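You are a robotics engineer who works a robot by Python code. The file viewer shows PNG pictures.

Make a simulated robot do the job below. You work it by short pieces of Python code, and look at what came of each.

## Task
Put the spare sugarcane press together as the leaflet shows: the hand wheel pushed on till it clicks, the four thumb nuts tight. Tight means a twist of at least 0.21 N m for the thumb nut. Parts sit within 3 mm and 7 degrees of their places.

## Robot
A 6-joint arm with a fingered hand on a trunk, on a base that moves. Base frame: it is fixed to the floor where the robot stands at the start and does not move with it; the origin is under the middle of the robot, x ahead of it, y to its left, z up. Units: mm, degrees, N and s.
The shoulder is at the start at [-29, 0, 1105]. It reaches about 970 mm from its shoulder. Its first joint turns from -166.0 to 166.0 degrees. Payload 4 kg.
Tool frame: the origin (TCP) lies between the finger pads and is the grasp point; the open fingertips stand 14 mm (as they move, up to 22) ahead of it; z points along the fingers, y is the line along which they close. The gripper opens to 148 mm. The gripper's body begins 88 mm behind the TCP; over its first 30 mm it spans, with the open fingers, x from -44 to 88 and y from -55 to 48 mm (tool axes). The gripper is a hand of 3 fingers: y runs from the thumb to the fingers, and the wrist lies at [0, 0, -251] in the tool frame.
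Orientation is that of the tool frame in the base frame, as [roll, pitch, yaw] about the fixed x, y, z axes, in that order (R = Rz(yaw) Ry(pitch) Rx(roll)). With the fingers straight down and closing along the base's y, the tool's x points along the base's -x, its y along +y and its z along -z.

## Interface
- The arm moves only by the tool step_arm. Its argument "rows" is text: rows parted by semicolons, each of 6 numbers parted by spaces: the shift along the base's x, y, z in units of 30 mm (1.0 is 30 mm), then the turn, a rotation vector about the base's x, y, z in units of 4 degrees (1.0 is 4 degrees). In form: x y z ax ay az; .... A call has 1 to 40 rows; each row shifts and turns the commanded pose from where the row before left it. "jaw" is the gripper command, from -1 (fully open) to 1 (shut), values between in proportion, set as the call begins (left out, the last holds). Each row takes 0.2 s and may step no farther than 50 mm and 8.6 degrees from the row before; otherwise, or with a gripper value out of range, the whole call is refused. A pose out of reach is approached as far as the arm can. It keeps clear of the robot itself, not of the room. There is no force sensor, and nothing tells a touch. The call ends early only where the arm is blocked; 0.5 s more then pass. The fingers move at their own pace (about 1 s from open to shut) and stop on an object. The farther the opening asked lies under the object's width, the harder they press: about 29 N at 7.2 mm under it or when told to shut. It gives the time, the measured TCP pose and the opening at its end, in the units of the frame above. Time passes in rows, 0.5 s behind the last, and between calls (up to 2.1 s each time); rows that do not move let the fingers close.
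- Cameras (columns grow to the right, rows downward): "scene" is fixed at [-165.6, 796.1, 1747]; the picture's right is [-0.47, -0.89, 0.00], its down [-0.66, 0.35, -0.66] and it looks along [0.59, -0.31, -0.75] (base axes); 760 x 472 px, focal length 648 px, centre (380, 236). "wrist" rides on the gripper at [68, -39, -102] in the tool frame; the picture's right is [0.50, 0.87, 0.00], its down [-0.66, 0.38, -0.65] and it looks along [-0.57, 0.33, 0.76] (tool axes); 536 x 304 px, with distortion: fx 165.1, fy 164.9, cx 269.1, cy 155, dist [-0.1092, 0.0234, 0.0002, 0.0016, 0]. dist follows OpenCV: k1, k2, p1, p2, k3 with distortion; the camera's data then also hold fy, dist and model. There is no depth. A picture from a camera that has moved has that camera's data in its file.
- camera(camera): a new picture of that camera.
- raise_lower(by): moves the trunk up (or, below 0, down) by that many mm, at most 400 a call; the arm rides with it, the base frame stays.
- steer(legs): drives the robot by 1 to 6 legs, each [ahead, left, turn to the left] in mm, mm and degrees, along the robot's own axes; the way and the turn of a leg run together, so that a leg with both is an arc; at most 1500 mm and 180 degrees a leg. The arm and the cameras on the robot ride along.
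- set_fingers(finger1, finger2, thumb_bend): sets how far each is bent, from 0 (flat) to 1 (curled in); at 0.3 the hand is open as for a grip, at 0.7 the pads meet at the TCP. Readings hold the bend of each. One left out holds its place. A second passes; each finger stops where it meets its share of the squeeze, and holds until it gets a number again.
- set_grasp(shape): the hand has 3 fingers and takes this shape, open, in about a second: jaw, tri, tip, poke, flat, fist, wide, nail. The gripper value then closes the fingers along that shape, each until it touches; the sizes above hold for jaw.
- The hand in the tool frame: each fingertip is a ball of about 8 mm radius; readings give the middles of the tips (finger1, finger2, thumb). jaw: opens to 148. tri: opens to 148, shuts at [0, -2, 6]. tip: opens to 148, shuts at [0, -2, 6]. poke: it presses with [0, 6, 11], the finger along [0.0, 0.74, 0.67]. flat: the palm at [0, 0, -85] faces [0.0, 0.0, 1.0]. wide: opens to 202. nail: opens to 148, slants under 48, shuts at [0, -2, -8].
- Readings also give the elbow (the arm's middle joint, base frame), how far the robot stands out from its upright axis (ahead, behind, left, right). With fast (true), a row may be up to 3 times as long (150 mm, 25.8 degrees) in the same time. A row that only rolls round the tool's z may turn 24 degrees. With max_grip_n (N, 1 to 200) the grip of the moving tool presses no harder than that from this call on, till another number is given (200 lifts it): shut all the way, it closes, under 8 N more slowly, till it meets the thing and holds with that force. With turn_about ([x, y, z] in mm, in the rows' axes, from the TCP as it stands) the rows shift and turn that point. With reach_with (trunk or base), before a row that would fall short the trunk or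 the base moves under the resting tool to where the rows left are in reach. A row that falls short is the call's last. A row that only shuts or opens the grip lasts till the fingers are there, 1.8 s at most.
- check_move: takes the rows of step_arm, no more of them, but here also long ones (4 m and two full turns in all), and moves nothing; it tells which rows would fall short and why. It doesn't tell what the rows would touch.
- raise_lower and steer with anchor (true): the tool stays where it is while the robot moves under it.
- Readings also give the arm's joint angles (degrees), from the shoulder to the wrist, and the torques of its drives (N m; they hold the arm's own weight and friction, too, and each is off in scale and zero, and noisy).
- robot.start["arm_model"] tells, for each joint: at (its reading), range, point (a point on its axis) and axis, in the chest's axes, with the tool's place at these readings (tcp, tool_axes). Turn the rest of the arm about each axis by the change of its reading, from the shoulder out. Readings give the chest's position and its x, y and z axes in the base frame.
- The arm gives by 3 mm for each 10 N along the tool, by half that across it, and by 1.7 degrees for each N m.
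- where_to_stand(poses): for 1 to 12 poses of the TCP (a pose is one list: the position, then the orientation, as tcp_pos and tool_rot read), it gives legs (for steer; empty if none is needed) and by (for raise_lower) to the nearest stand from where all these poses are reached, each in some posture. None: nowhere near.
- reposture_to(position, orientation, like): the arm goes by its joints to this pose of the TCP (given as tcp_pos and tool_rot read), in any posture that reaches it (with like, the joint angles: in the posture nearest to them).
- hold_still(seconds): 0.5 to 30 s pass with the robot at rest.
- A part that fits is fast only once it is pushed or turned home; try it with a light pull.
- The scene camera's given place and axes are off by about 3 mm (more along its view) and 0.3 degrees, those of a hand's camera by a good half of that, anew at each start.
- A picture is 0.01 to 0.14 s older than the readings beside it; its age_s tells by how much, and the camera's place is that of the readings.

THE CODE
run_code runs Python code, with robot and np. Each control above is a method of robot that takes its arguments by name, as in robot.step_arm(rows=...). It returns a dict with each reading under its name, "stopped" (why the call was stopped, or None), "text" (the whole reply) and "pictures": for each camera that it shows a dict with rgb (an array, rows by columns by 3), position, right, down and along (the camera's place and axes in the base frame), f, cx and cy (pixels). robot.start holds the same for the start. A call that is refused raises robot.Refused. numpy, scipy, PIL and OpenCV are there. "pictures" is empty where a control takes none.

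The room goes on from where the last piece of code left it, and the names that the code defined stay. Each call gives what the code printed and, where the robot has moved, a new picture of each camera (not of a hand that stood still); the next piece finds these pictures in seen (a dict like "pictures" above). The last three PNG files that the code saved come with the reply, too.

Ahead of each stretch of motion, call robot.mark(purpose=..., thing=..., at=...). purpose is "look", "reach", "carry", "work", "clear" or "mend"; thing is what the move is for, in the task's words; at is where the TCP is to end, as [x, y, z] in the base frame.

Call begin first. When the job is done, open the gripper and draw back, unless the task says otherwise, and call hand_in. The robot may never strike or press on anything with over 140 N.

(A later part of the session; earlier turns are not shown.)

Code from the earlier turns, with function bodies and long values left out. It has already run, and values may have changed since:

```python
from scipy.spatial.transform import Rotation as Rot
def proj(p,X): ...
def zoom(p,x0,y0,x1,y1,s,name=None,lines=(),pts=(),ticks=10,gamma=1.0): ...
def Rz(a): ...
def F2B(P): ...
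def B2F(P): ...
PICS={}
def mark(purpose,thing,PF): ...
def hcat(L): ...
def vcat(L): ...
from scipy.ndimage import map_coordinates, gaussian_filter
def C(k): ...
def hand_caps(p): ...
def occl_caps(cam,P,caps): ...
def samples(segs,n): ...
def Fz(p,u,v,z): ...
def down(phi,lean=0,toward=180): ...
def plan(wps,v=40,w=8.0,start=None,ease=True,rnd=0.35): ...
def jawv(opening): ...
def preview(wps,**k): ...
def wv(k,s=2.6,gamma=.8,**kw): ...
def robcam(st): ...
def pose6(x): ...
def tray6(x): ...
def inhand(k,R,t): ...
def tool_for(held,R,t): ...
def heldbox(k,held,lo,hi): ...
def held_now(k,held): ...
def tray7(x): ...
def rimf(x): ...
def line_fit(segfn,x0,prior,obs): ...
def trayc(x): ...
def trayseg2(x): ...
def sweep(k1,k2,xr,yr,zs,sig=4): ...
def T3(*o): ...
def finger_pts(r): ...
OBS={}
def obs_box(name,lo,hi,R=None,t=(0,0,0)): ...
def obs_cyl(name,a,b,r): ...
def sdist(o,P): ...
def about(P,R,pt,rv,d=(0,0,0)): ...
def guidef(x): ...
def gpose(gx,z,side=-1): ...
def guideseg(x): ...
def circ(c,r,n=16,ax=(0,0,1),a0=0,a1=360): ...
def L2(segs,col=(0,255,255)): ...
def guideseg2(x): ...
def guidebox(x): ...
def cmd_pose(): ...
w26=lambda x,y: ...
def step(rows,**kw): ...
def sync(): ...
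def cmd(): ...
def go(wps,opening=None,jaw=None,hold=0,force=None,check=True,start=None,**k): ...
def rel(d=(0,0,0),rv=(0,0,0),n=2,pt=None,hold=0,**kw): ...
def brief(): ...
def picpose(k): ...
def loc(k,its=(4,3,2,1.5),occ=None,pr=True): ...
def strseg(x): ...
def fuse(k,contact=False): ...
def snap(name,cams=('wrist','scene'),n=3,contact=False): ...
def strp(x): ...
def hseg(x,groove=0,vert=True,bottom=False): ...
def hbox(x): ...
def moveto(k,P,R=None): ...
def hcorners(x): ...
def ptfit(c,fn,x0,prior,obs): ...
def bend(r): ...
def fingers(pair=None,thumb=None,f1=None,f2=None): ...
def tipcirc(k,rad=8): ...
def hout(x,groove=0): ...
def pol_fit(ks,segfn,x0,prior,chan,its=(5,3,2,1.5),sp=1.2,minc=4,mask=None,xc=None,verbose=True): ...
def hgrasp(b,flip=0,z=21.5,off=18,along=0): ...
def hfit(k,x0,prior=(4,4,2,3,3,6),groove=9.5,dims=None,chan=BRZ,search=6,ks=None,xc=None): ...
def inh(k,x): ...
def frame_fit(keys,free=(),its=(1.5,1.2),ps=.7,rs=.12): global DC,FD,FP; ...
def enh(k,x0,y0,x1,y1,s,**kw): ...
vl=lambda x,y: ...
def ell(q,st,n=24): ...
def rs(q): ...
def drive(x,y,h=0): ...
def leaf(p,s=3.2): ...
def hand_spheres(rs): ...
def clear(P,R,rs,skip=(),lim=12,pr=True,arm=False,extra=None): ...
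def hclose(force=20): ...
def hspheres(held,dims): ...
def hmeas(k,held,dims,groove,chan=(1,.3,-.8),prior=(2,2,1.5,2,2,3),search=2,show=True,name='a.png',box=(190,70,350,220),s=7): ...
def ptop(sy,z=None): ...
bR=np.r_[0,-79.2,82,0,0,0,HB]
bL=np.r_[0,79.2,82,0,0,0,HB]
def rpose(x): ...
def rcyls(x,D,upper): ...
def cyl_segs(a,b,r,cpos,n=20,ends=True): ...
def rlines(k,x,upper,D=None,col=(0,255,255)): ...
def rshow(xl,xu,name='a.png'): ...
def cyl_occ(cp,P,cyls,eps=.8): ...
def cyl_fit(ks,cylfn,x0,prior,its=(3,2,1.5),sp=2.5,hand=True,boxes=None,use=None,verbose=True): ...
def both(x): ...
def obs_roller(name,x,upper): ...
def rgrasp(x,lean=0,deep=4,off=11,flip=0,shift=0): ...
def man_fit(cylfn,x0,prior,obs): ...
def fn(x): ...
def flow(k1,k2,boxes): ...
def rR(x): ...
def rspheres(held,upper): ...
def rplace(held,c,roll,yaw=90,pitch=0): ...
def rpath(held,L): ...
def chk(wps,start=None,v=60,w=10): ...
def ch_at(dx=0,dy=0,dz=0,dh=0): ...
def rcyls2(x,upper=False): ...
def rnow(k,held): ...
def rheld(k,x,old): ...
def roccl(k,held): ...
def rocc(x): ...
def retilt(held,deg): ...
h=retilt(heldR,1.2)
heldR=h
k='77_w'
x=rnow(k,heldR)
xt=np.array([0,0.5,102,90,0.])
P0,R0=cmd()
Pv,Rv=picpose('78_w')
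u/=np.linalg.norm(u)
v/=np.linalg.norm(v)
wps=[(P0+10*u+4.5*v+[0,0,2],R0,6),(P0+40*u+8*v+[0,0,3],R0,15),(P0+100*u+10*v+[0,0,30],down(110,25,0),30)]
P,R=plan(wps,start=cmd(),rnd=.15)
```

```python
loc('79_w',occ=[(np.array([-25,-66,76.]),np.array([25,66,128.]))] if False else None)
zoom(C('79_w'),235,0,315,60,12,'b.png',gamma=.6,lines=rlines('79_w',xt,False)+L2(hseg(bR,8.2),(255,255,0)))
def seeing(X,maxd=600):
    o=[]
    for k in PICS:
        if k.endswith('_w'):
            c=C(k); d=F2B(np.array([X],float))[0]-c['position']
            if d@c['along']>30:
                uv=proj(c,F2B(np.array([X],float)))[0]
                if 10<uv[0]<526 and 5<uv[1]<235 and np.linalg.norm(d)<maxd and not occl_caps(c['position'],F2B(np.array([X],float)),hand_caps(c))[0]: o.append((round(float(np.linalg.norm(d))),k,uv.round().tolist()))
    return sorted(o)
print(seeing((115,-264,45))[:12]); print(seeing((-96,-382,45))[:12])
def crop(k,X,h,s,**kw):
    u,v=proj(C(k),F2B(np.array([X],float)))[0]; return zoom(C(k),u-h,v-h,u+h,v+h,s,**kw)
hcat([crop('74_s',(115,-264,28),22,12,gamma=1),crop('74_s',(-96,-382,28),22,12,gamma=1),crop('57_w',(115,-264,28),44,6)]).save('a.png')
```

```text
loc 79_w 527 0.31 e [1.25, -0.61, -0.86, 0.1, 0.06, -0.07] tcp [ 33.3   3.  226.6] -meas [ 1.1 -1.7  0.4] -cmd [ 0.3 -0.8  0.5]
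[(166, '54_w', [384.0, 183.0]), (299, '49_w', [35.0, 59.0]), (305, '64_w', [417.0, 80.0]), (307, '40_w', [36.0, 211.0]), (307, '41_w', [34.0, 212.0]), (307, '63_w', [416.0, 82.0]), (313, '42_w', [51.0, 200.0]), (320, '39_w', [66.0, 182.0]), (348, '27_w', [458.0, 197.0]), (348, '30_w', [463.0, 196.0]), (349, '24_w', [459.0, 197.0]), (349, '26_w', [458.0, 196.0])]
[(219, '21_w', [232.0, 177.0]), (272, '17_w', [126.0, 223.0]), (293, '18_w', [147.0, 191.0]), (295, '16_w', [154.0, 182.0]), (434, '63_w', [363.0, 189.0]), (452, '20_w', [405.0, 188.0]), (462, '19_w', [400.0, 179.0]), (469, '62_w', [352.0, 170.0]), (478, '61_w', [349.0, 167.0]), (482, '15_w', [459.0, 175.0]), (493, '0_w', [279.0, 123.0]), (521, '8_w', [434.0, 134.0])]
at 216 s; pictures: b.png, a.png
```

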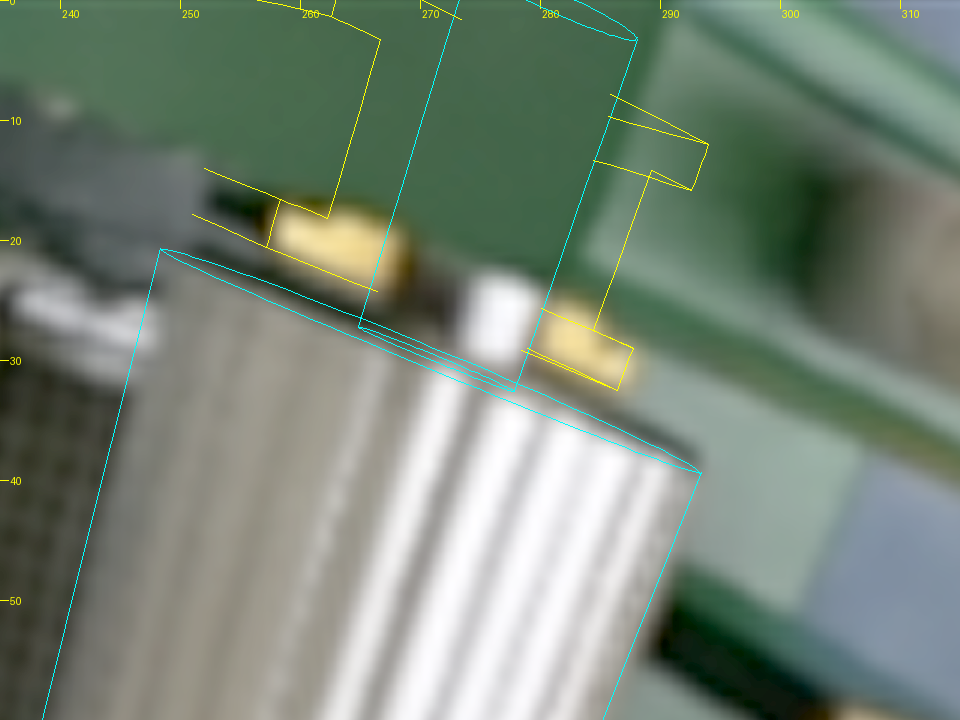

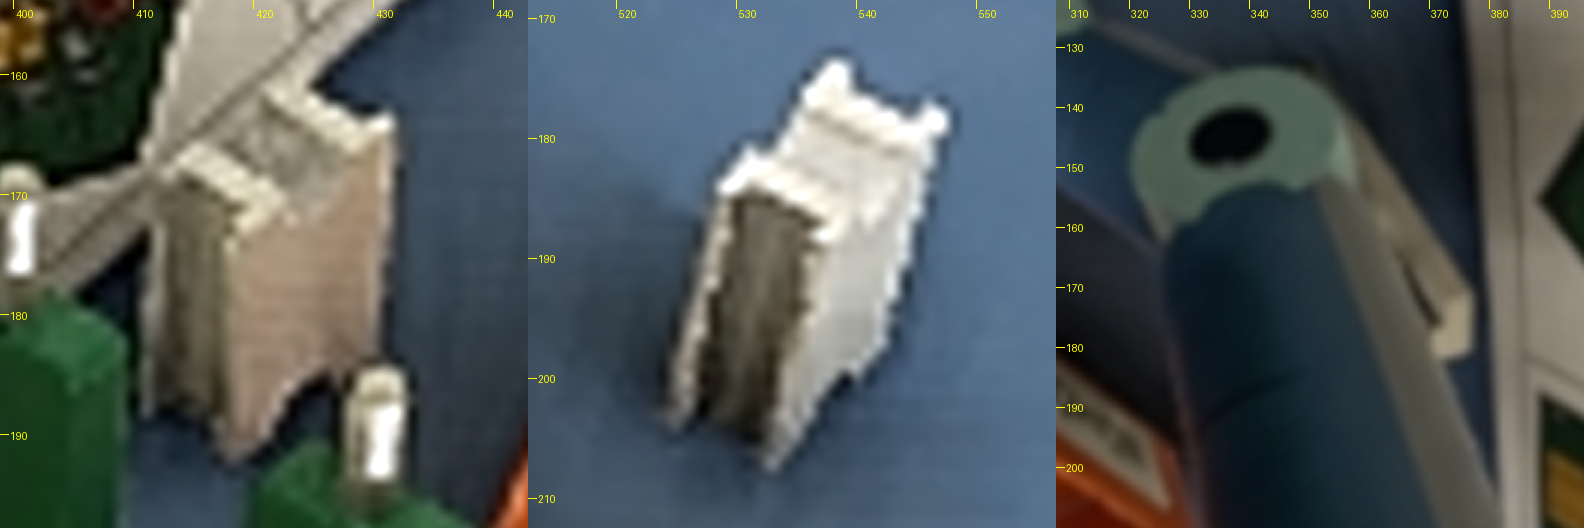

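```python
xt=np.array([0,-0.4,102.3,90,0.]); obs_roller('rL',xt,False)
HS=[39.7,29.9,22.0,14.1,57]
def hbox(x):
    R,t=pose6(x); return R,t
def fitH(ks,x0,prior,groove,chan,its=(3,2,1.5)):
    return pol_fit(ks,lambda x:hout(x,groove),x0,prior,chan,its=its)
print(Fz(C('74_s'),418.5,192.3,0),Fz(C('74_s'),411.3,188.5,0),Fz(C('74_s'),532.7,207.6,0),Fz(C('74_s'),524.5,204,0))
sB=np.r_[113,-262,0,0,0,97,HS]; sA=np.r_[-95,-384,0,0,0,103,HS]
def hshow(ks,x,groove,h=24,s=11):
    c=np.r_[x[:2],x[2]+x[10]/2]; o=[]
    for k in ks:
        f=C(k)['f']/np.linalg.norm(F2B(c[None])[0]-C(k)['position']); hh=max(14,f*48); o.append(crop(k,c,hh,220/hh,lines=L2(hseg(x,groove,bottom=False),(255,0,255)),ticks=0))
    return hcat(o)
vcat([hshow(['74_s','54_w','64_w'],sB,10.5),hshow(['74_s','21_w','18_w'],sA,10.5)]).save('a.png')
```

```text
[ 104.3 -244.     0. ] [ 123.4 -243.2    0. ] [-108.8 -362.6    0. ] [ -89.9 -360.6    0. ]
at 216 s; pictures: a.png
```

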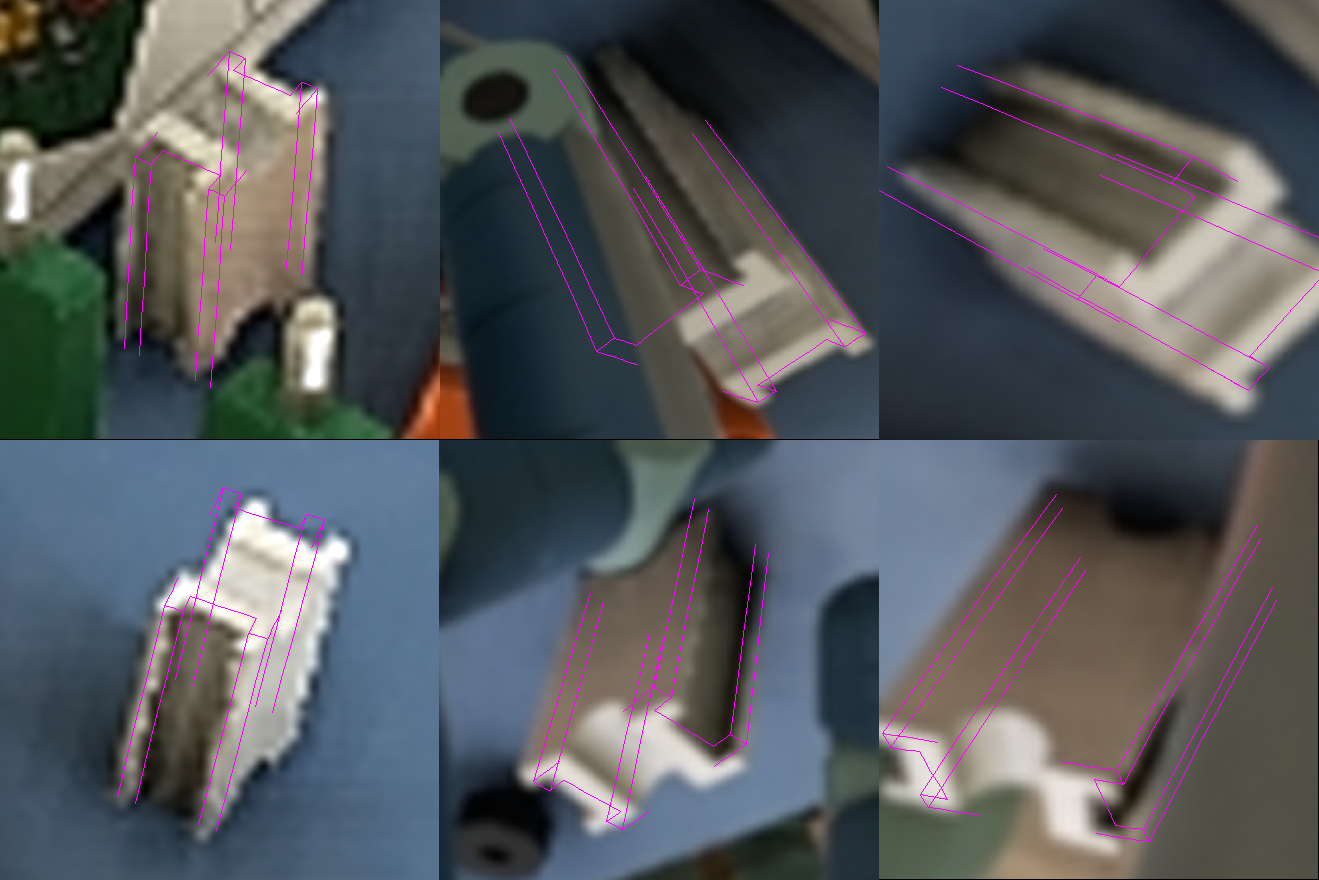

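```python
from scipy.optimize import differential_evolution
def hsearch(ks,x0,rng,groove,chan,idx=(0,1,5,10)):
    cams=[C(k) for k in ks]; ims=[gaussian_filter(np.tensordot(c['rgb'].astype(float),np.array(chan,float),1),.6) for c in cams]
    N=[max(1,int(np.linalg.norm(s[1]-s[0])/2)) for s in hout(x0,groove)]
    def sc(v):
        x=x0.copy(); x[list(idx)]+=v; Sg=hout(x,groove); P,T=samples([s[:2] for s in Sg],N); Nn=np.repeat([s[2] for s in Sg],N,0); t=0
        for c,im in zip(cams,ims):
            uv=proj(c,F2B(np.r_[P-Nn*1.5,P+Nn*1.5])); w=map_coordinates(im,[uv[:,1],uv[:,0]],order=1,mode='nearest'); t+=np.clip(w[:len(P)]-w[len(P):],-60,60).mean()
        return -t
    r=differential_evolution(sc,[(-a,a) for a in rng],popsize=12,maxiter=25,seed=1,tol=.01,polish=False); x=x0.copy(); x[list(idx)]+=r.x; print('search',x[[0,1,5,10]],round(-r.fun,1)); return x
WH=(.34,.33,.33)
sB=hsearch(['74_s','54_w','64_w','63_w'],np.r_[115,-263,0,0,0,92,HS],(6,6,10,6),10.5,WH)
sB=pol_fit(['74_s','54_w','64_w','63_w'],lambda x:hout(x,10.5),sB,[3,3,.05,.1,.1,4,.3,.3,.3,.3,3],WH,its=(1.5,1.2))
sA=hsearch(['74_s','21_w','18_w','17_w'],np.r_[-97,-382,0,0,0,97,HS[:4],sB[10]],(6,6,10,2),10.5,WH)
sA=pol_fit(['74_s','21_w','18_w','17_w'],lambda x:hout(x,10.5),sA,[3,3,.05,.1,.1,4,.3,.3,.3,.3,3],WH,its=(1.5,1.2))
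vcat([hshow(['74_s','54_w','64_w'],sB,10.5),hshow(['74_s','21_w','18_w'],sA,10.5)]).save('a.png')
```

```text
search [ 114.6 -266.    85.6   55.7] 196.7
fit [ 114.02 -266.55   -0.     -0.      0.17   85.31   40.62   31.02   22.68   14.36   55.51] [(73, 0.39), (51, 0.44), (78, 0.19), (78, 0.12)]
search [ -97.2 -381.    90.8   57. ] 181.1
fit [ -95.98 -381.      0.      0.04    0.02   92.07   40.54   30.28   22.68   13.83   57.3 ] [(61, 0.59), (78, 0.2), (77, 0.42), (74, 0.33)]
at 216 s; pictures: a.png
```

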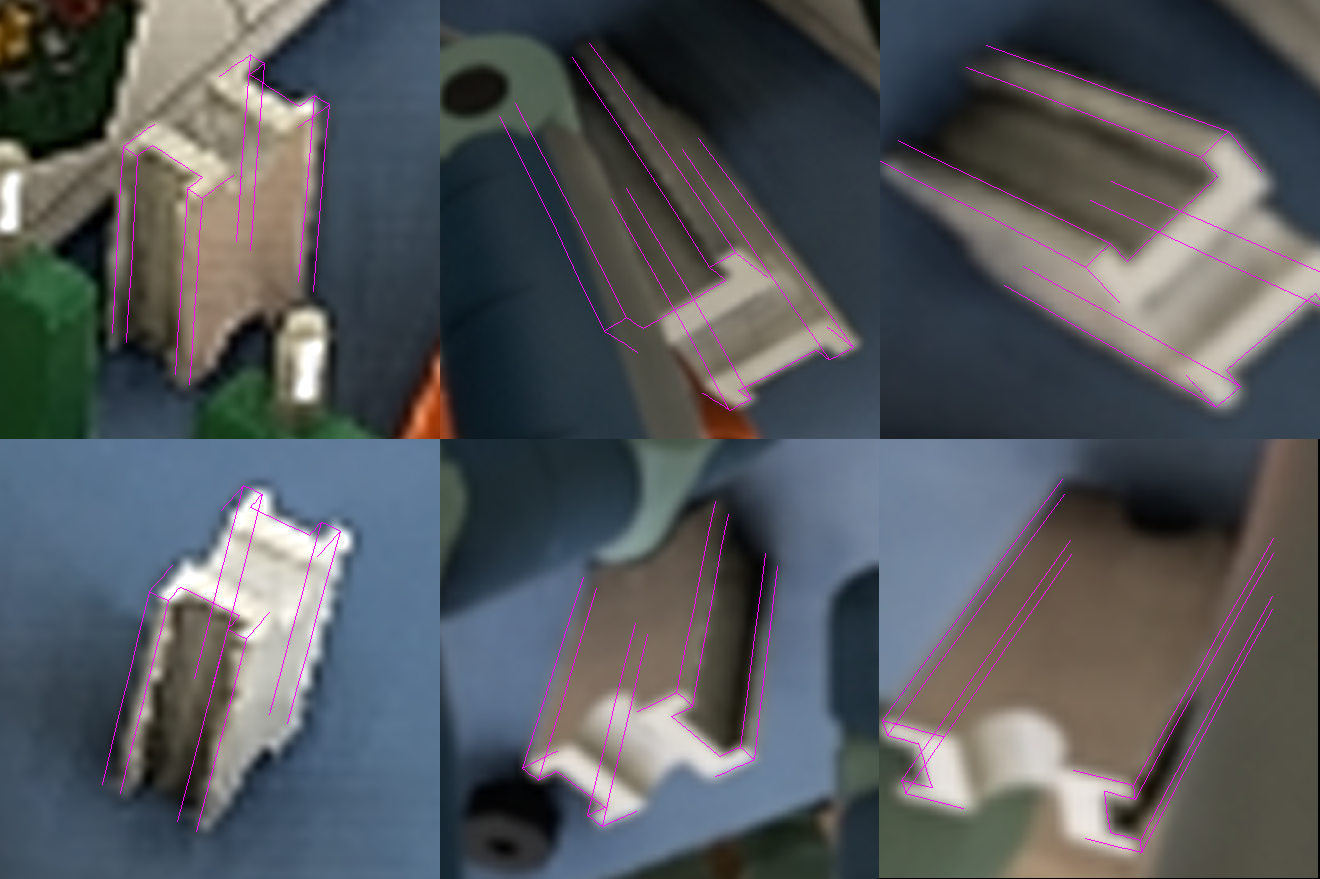

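```python
HS=[39.9,30.0,22.1,14.1,56.4]; sB=np.r_[sB[:2],0,0,0,sB[5],HS]; sA=np.r_[sA[:2],0,0,0,sA[5],HS]
for n,s_ in(('spA',sA),('spB',sB)): obs_box(n,(-20,-11,0),(20,11,56.4),Rz(s_[5]),(s_[0],s_[1],0))
Pg,Rg=hgrasp(sB,0,49,9.5,0)
wps=[((75,-20,275),down(80,12,0)),((110,-150,265),down(10)),(Pg+[0,10,110],down(-55)),(Pg+[0,0,36],Rg,25)]
P,R=plan(wps,start=cmd()); clear(P,R,(32,32,50),lim=25,arm=True); preview(wps,start=cmd()); clear([Pg],[Rg],(32,32,32),lim=25)
mark('reach','spacer',Pg)
go(wps,opening=48); brief(); snap('80',cams=('wrist',)); loc('80_w')
b=hsearch(['80_w'],sB,(3,3,4),9,WH,idx=(0,1,5)); b=pol_fit(['80_w'],lambda x:hout(x,9),b,[3,3,.05,.1,.1,4,.2,.2,.2,.2,1],WH,its=(1.5,1.2))
print(inhand('80_w',*pose6(b))[1])
zoom(C('80_w'),200,50,340,190,7,'a.png',gamma=.8,lines=L2(hseg(b,9,bottom=True),(255,0,255)))
```

```text
clear: [('spB', 17.4, 'f1d', 27)]
27 rows; qmin [ -26.7    7.3    0.   100.7   -1.6   27.4 -146.8] qmax [  6.7  27.9   0.  116.2   7.6  71.7  -4. ] end [  6.7  27.9   0.  116.2   2.2  27.4  -4. ] err 0.0
clear: [('spB', 3.3, 'thd', 0), ('leaflet', 20.7, 'f1d', 0), ('orange', 21.8, 'thd', 0)]
t 221.8 tcp [ 122.6 -267.2   85.3] -cmd [-0.9  0.1  0.3] [0.4 0.3 0.1] phi -64.6 tilt [-0.3  0.4] w 48.0 
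  tq [-0.64, -16.71, 0.22, -4.05, 0.03, -0.01, 0.07] tips [[28.4, 15.9, 6.0], [-27.8, 16.2, 6.3], [0.5, -31.8, 6.0]]
numpy/_core/fromnumeric.py:3860: RuntimeWarning: Mean of empty slice.
  return _methods._mean(a, axis=axis, dtype=dtype,
numpy/_core/_methods.py:144: RuntimeWarning: invalid value encountered in scalar divide
  ret = ret.dtype.type(ret / rcount)
loc 80_w 0 nan e [0.0, 0.0, 0.0, 0.0, -0.0, -0.0] tcp [ 123.2 -267.1   84.2] -meas [ 0.6  0.1 -1.1] -cmd [-0.3  0.2 -0.8]
search [ 115.1 -263.6   85.    56.4] 55.4
fit [ 115.12 -262.45    0.      0.      0.01   85.36   39.95   30.1    22.18   14.32   58.28] [(83, 0.06)]
[ 3.4 -8.  84.3]
at 222 s; pictures: scene, wrist, a.png
```

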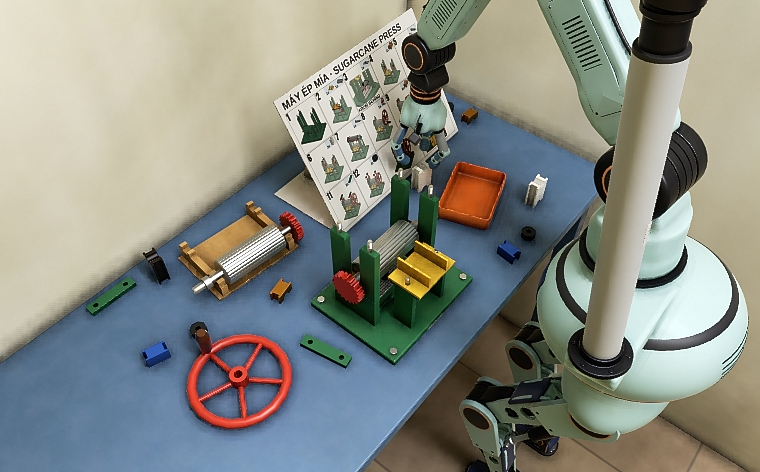

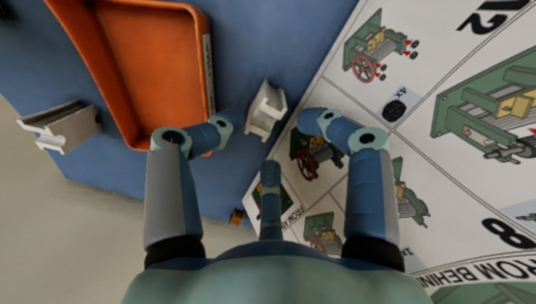

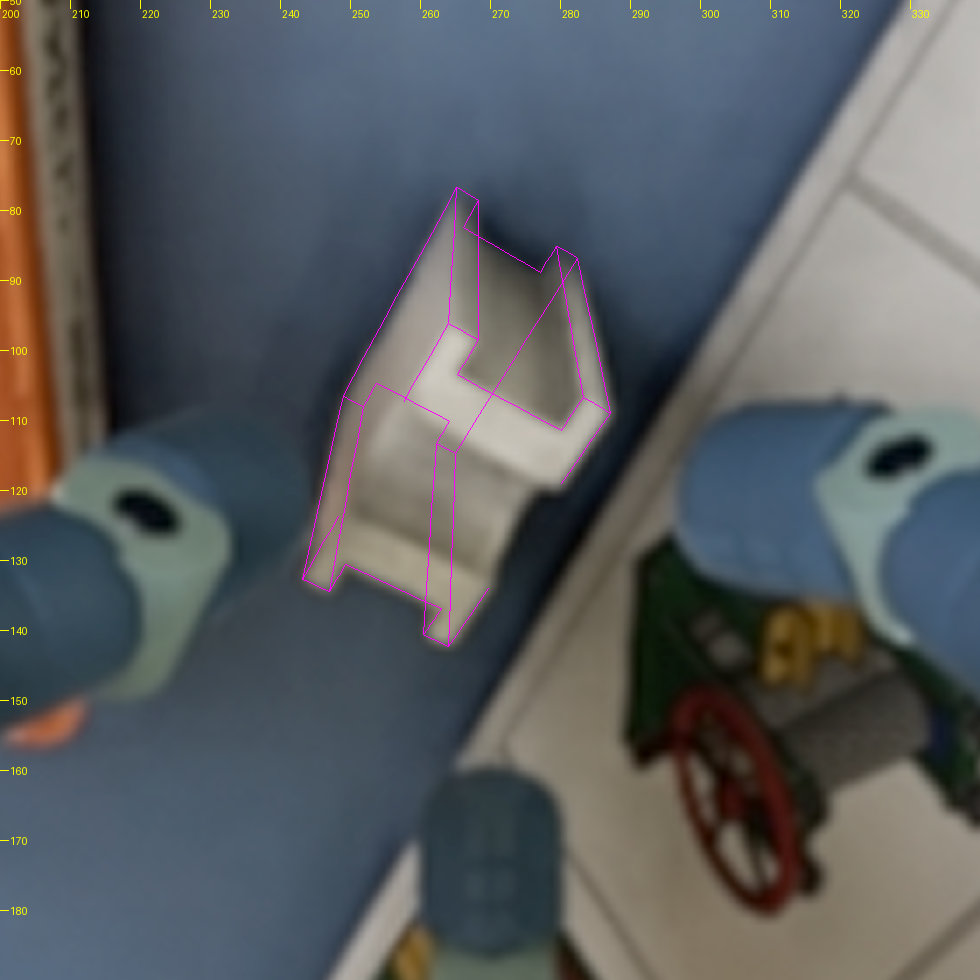

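```python
HS=[39.9,30.0,22.1,14.2,57.6]; sB=np.r_[b[0],b[1]-0.4,0,0,0,b[5],HS]
Pg,Rg=hgrasp(sB,0,51,9.5,0); Pc,Rc=moveto('80_w',Pg,Rg)
go([(Pc+[0,0,18],Rc),(Pc,Rc)],v=14,rnd=.2); fingers(pair=23,thumb=33); brief()
step(['0 0 0 0 0 0'],jaw=1,max_grip_n=16); brief()
mark('carry','spacer',(0,-88,160))
rel((0,0,14),n=2); brief()
snap('81',cams=('wrist',))
def hmeas2(k,held,dims,groove,chan,prior=(2,2,1.5,3,3,3),search=(3,3,4),bottom=True,name='a.png',box=(190,60,350,200),s=7,doloc=True):
    if doloc: loc(k)
    x0=np.r_[held_now(k,held),dims]
    b=hsearch([k],x0,search,groove,chan,idx=(0,1,5)) if search else x0
    b=pol_fit([k],lambda x:hout(x,groove),b,list(prior)+[.05]*5,chan,its=(1.5,1.2),xc=x0); hn=inhand(k,*pose6(b))
    print('in hand',hn[1],Rot.from_matrix(hn[0]).as_euler('xyz',degrees=True))
    hcat([zoom(C(k),*box,s*.7,gamma=.7),zoom(C(k),*box,s*.7,gamma=.7,lines=L2(hseg(b,groove,bottom=bottom),(255,0,255))+L2(ptop(1)+ptop(-1),(255,255,0)))]).save(name)
    return b,hn
H0=np.diag([1,-1,-1.]); held=(H0,np.array([0,-8.5,51.]))
b,hn=hmeas2('81_w',held,HS,9,WH,doloc=False)
```

```text
t 223.9 tcp [ 124.5 -262.8   52.3] -cmd [-0.4  1.   0.5] [0.4 0.2 0.3] phi -64.4 tilt [ 0.1 -0. ] w 35.9 
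  tq [-0.3, -16.85, 0.2, -3.9, 0.1, 0.07, 0.02] tips [[21.0, 11.6, 5.6], [-22.9, 11.4, 5.9], [-0.3, -33.7, 5.9]]
t 225.2 tcp [ 124.5 -262.8   52.4] -cmd [-0.4  1.   0.6] [0.4 0.2 0.3] phi -64.4 tilt [ 0.1 -0. ] w 24.9 
  tq [-0.47, -16.58, 0.14, -3.7, 0.11, 0.11, 0.05] tips [[14.2, 8.4, 6.5], [-10.3, 6.6, 6.8], [-0.1, -28.6, 6.3]]
t 226.1 tcp [ 124.1 -263.3   64.3] -cmd [-0.8  0.5 -1.5] [0.4 0.2 0.3] phi -64.4 tilt [ 0.1 -0. ] w 24.6 
  tq [-0.29, -17.36, 0.16, -4.01, 0.05, 0.15, 0.08] tips [[6.6, 5.2, 3.1], [-3.0, 6.1, 4.4], [0.0, -27.1, 4.7]]
search [ 113.2 -260.1   88.3   57.6] 45.5
fit [ 115.3  -261.74   14.96   -2.98    3.27   88.55   39.9    29.99   22.1    14.23   57.6 ] [(85, 0.12)]
in hand [ 1.3 -9.6 50.1] [177.1  -3.2  -3.1]
at 226 s; pictures: scene, wrist, a.png
```

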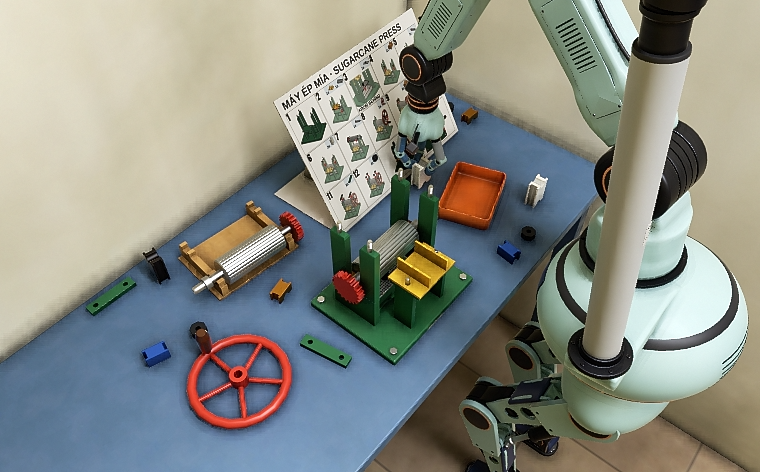

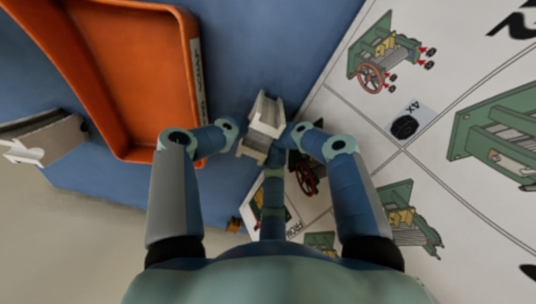

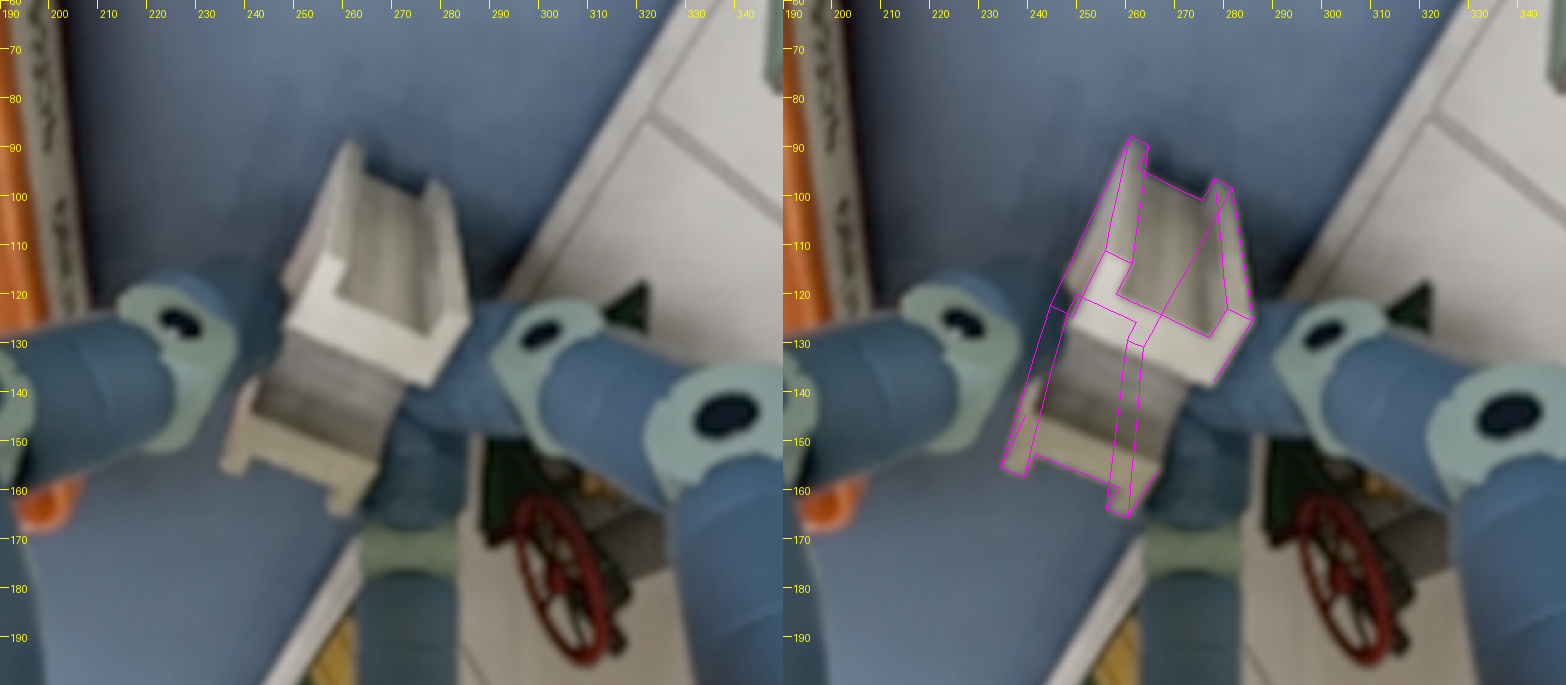

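```python
def hout2(x,groove,s=1,u=1):
    """top outline plus the bottom and upright edges seen from the end s, side u"""
    R,t=pose6(x); Lf,Lb,W,Wn,H=x[6:11]; a,b,w,n=Lf/2,Lb/2,W/2,Wn/2
    Sg=[((s*a,w,0),(s*a,n,0),(s,0,0)),((s*a,-w,0),(s*a,-n,0),(s,0,0)),((s*b,n-1,0),(s*b,-n+2,0),(s,0,0)),((s*a,-u*w,2),(s*a,-u*w,H-2),(0,-u,0)),((s*a,u*w,0),(s*groove,u*w,0),(0,u,0))]
    return hout(x,groove)+[(R@np.array(p)+t,R@np.array(q)+t,R@np.array(m)) for p,q,m in Sg]
def hmeas2(k,held,dims,groove,chan,prior=(2,2,1.5,3,3,3),search=(3,3,4),bottom=True,name='a.png',box=(190,60,350,200),s=7,doloc=True,full=True):
    if doloc: loc(k)
    x0=np.r_[held_now(k,held),dims]
    b=hsearch([k],x0,search,groove,chan,idx=(0,1,5)) if search else x0
    R,t=pose6(b); cl=R.T@(B2F(C(k)['position'])-t); fn=(lambda x:hout2(x,groove,np.sign(cl[0]),np.sign(cl[1]))) if full else (lambda x:hout(x,groove))
    b=pol_fit([k],fn,b,list(prior)+[.05]*5,chan,its=(2,1.5,1.2),xc=x0); hn=inhand(k,*pose6(b))
    print('in hand',hn[1],Rot.from_matrix(hn[0]).as_euler('xyz',degrees=True))
    hcat([zoom(C(k),*box,s*.7,gamma=.7),zoom(C(k),*box,s*.7,gamma=.7,lines=L2([q[:2] for q in fn(b)],(255,0,255))+L2(ptop(1)+ptop(-1),(255,255,0)))]).save(name)
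    return b,hn
b,held=hmeas2('81_w',hn,HS,9,WH,doloc=False,search=None)
OBS.pop('spB')
Pi,Ri=tool_for(held,np.eye(3),(0,-79.2,214)); print(Pi)
wps=[((118,-250,150),down(-85)),(Pi+[12,-62,14],Ri),(Pi+[0,-12,12],Ri,20),(Pi,Ri,12)]
P,R=plan(wps,start=cmd(),v=36,w=8,rnd=.3); clear(P,R,(9,9,27),lim=20,arm=True,extra=hspheres(held,HS)); preview(wps,start=cmd())
go(wps,v=36,w=8,rnd=.3); brief(); snap('82')
b,hn=hmeas2('82_w',held,HS,9,WH)
```

```text
fit [ 115.26 -261.81   15.02   -2.94    3.38   88.53   39.9    29.99   22.11   14.23   57.6 ] [(153, 0.12)]
in hand [ 1.2 -9.6 50.1] [177.2  -3.3  -3.1]
[ -4.6 -91.1 263.3]
clear: [('studRB', 7.0, 'held', 16), ('studRF', 7.7, 'held', 16), ('postRB', 8.2, 'held', 18), ('postRF', 8.2, 'held', 18), ('table', 13.6, 'held', 0)]
18 rows; qmin [-22.4 -10.    0.  116.1  -2.8  24.7  -2.4] qmax [  5.9  30.4   0.  132.4   2.8  45.7 117. ] end [-22.4  -7.6   0.  132.4  -2.8  43.1 117. ] err 0.0
t 230.1 tcp [ -3.7 -90.8 263. ] -cmd [ 0.9  0.4 -0.3] [ 0.2 -0.1  0. ] phi -153.2 tilt [3.4 3. ] w 24.3 
  tq [-0.45, -7.98, 0.16, -6.22, 0.19, -0.17, 0.02] tips [[6.6, 5.2, 3.1], [-3.2, 5.0, 3.4], [0.0, -27.1, 4.7]]
loc 82_w 489 0.39 e [0.06, 0.59, 0.58, -0.03, 0.06, -0.1] tcp [ -4.  -91.4 263.3] -meas [-0.3 -0.6  0.3] -cmd [ 0.6 -0.3 -0.1]
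search [  0.2 -79.3  -0.4  57.6] 54.8
fit [  1.32 -79.53 213.32   0.19  -1.76  -0.8   39.91  29.98  22.09  14.23  57.6 ] [(139, 0.11)]
in hand [ 1.7 -9.3 50.7] [177.1  -1.6  -2.5]
at 230 s; pictures: scene, wrist, a.png
```

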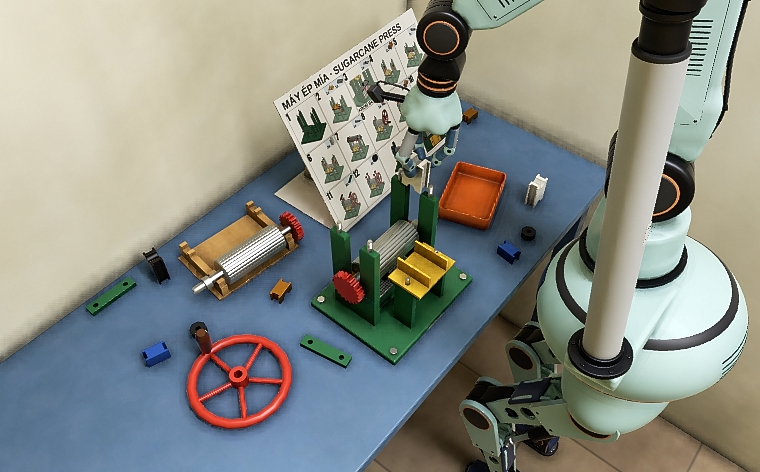

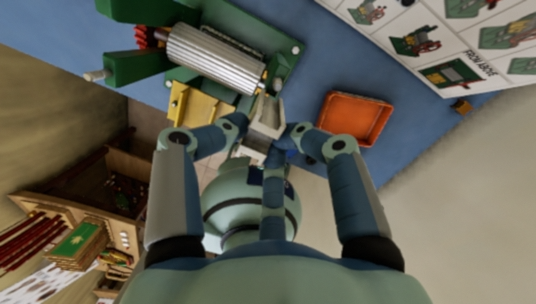

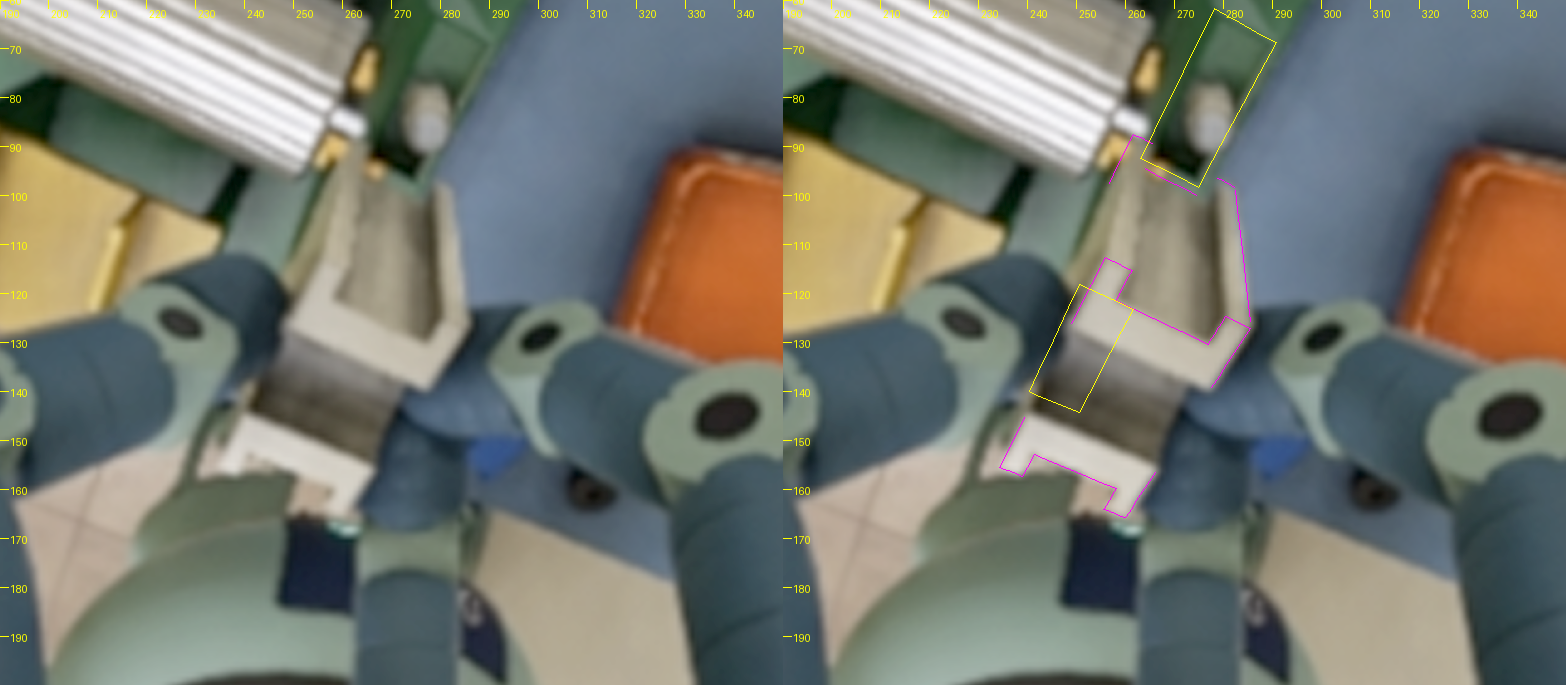

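```python
def hcorr(b,ty,gain=.85,z=None):
    P0,R0=cmd(); return about(P0,R0,b[:3],-np.array(b[3:6])*gain*np.array([.8,.8,1]),(-b[0]*gain,(ty-b[1])*gain,0))
P1,R1=hcorr(b,-79.2)
go([(P1+[0,0,-4],R1,5),(P1+[0,0,-25],R1,6)],rnd=.1); brief(); snap('83',cams=('wrist',))
b,hn=hmeas2('83_w',hn,HS,9,WH,full=False,search=None)
```

```text
t 231.8 tcp [ -4.7 -90.  238.7] -cmd [-0.1  0.9  0.2] [ 0.2 -0.4  0.2] phi -152.4 tilt [2.4 2.9] w 24.2 
  tq [-0.68, -8.08, 0.16, -5.67, 0.23, -0.08, -0.02] tips [[6.6, 5.2, 3.1], [-4.3, 4.9, 4.6], [0.0, -27.1, 4.7]]
loc 83_w 431 0.31 e [-0.41, 0.37, 0.38, -0.04, 0.07, -0.03] tcp [ -4.3 -90.9 237.5] -meas [ 0.4 -0.9 -1.2] -cmd [ 0.2 -0.1 -1. ]
fit [  0.8  -78.85 187.3    0.23  -1.88   0.07  39.89  30.01  22.09  14.22  57.6 ] [(86, 0.14)]
in hand [ 2.7 -9.6 50.9] [177.3  -0.4  -2.5]
at 232 s; pictures: scene, wrist, a.png
```

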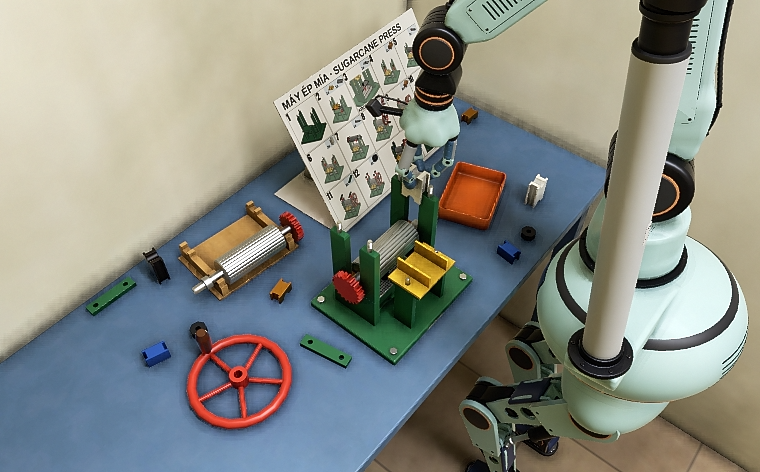

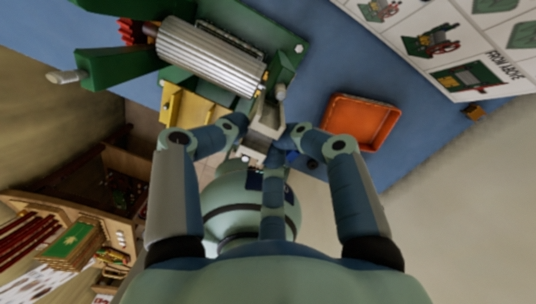

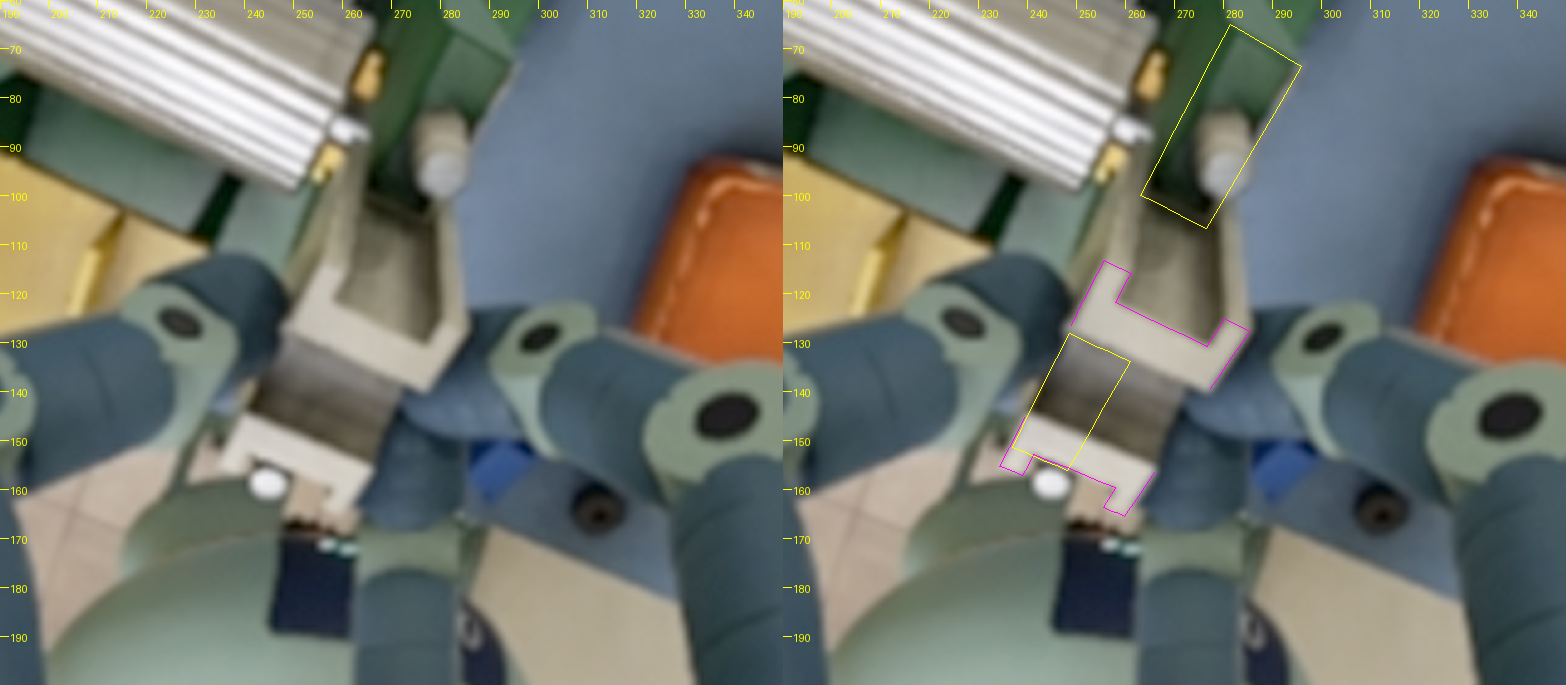

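```python
P0,R0=cmd()
clear([np.array([-3.6,-90.5,155])],[R0],(24,24,36),lim=12)
go([(P0+[0.7,0,-15],R0,10),(P0+[0.7,0,-82],R0,14)],rnd=.1); brief()
mark('clear','spacer',(-4,-90,262))
step(['0 0 0 0 0 0'],jaw=jawv(52)); brief()
P0,R0=cmd(); go([(P0+[0,0,106],R0)],v=32,rnd=.1); brief()
snap('84'); loc('84_w')
sR=np.r_[0,-79.2,102.3,0,0,0,HS]; sL=np.r_[0,79.2,102.3,0,0,0,HS]
hcat([zoom(C('84_s'),380,160,450,250,8,gamma=.8,lines=L2(hseg(sR,9),(255,0,255))),zoom(C('84_w'),220,50,310,140,8,gamma=.8,lines=L2(hseg(sR,9),(255,0,255)))]).save('a.png')
```

```text
clear: [('postRF', 6.5, 'f2d', 0), ('postRB', 8.5, 'f1d', 0), ('rL0', 8.5, 'thd', 0), ('studRF', 9.5, 'palm', 0)]
t 233.9 tcp [ -3.7 -90.7 157. ] -cmd [0.2 0.1 0.5] [ 0.3 -0.3  0.2] phi -152.4 tilt [2.3 3. ] w 24.3 
  tq [-1.04, -10.93, 0.12, -3.91, 0.08, -0.03, 0.06] tips [[6.6, 5.2, 3.1], [-4.3, 4.9, 4.6], [0.0, -27.1, 4.7]]
t 235.3 tcp [ -3.6 -90.7 157.5] -cmd [0.3 0.1 1. ] [ 0.2 -0.2  0.1] phi -152.5 tilt [2.2 2.9] w 51.7 
  tq [-0.98, -10.17, 0.15, -4.36, 0.12, -0.05, 0.03] tips [[29.1, 17.2, 6.0], [-29.6, 16.6, 5.7], [0.1, -33.4, 6.2]]
t 237.3 tcp [ -2.8 -91.2 263. ] -cmd [ 1.1 -0.3  0.5] [ 0.2 -0.2  0.1] phi -152.5 tilt [2.2 2.9] w 51.7 
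  tq [-0.64, -7.23, 0.26, -6.47, 0.18, 0.0, 0.01] tips [[29.1, 17.2, 6.0], [-29.6, 16.6, 5.7], [0.1, -33.4, 6.2]]
loc 84_w 478 0.46 e [0.23, 0.77, 1.1, 0.09, 0.01, -0.09] tcp [ -3.5 -91.7 264.2] -meas [-0.7 -0.5  1.2] -cmd [ 0.4 -0.9  1.7]
at 237 s; pictures: scene, wrist, a.png
```

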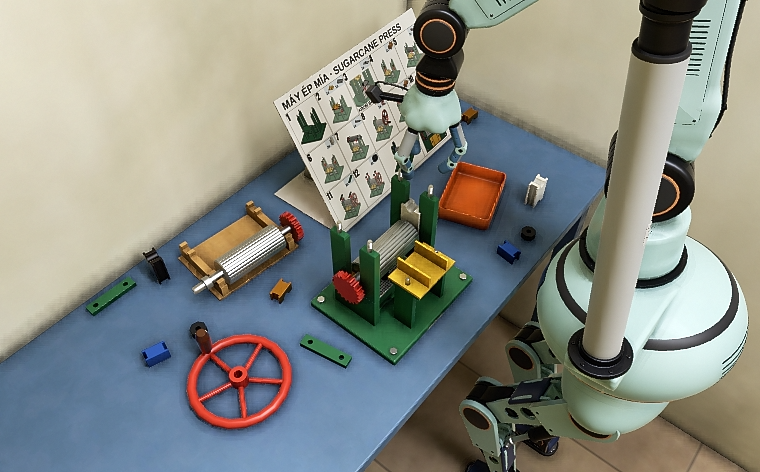

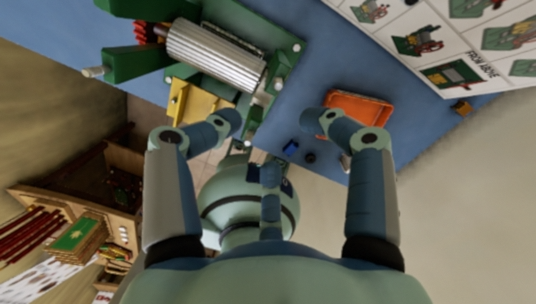

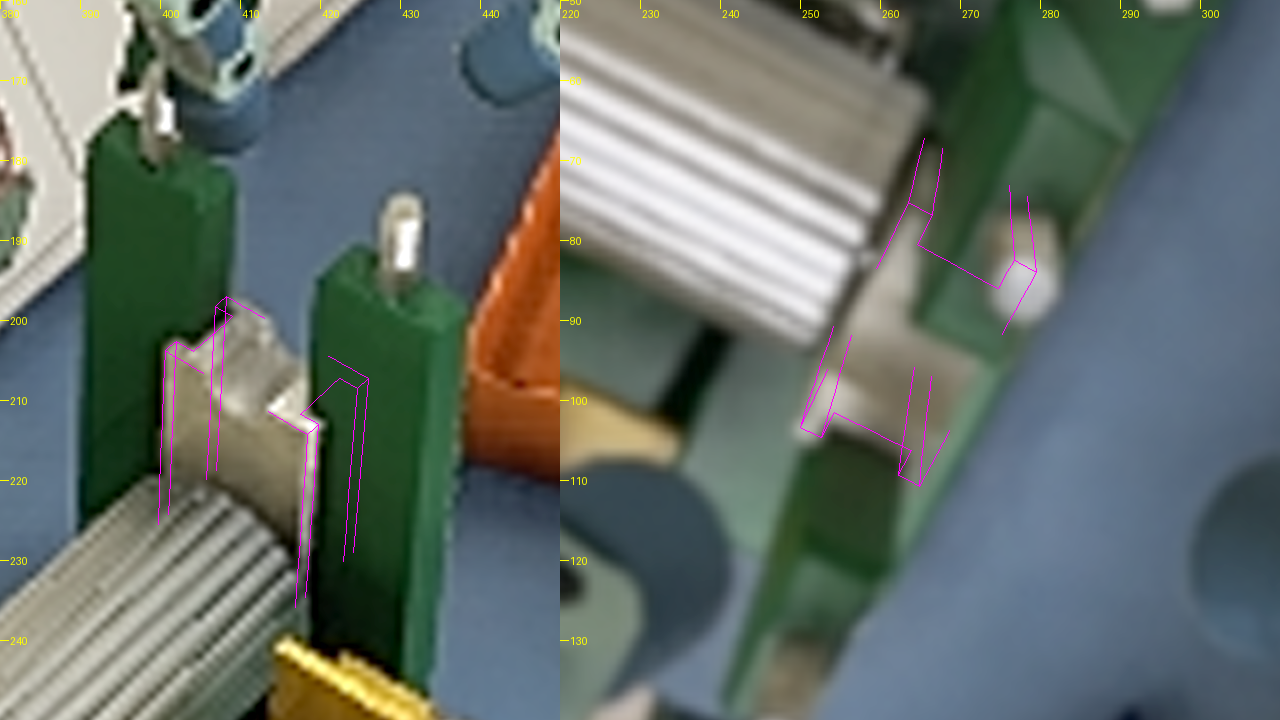

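```python
obs_box('spR',(-20,-90.2,102),(20,-68.2,160))
obs_box('blueA',(-20,-11,0),(20,11,24),Rz(0),(-138,-214,0)); obs_cyl('nutA',(-141,-286,0),(-141,-286,18),17)
Pg,Rg=hgrasp(sA,0,51,9.5,0)
wps=[((-15,-170,262),down(-135)),(Pg+[8,35,110],down(-70)),(Pg+[0,0,36],Rg,25)]
P,R=plan(wps,start=cmd()); clear(P,R,(32,32,32),lim=25,arm=True); preview(wps+[(Pg,Rg)],start=cmd()); clear([Pg],[Rg],(32,32,32),lim=25)
chk(wps+[(Pg,Rg)])
```

```text
clear: [('spA', 16.2, 'thd', 16), ('studRF', 20.5, 'thd', 2), ('studRB', 24.9, 'f1d', 0)]
17 rows; qmin [-22.1  -9.9   0.  131.5  -2.1   5.8 -95.3] qmax [ 35.1  24.7   0.  146.7  58.6  46.1 115.6] end [ 34.9  24.7   0.  145.2  58.6   5.8 -95.3] err 0.0
clear: [('spA', 3.3, 'thd', 0)]
13 every row is in reach
fingertips at the last pose, as now bent (base frame): [[545.0, 87.0, 803.0], [569.0, 35.0, 803.0], [510.0, 40.0, 803.0]]
at 237 s; pictures: scene, wrist
```

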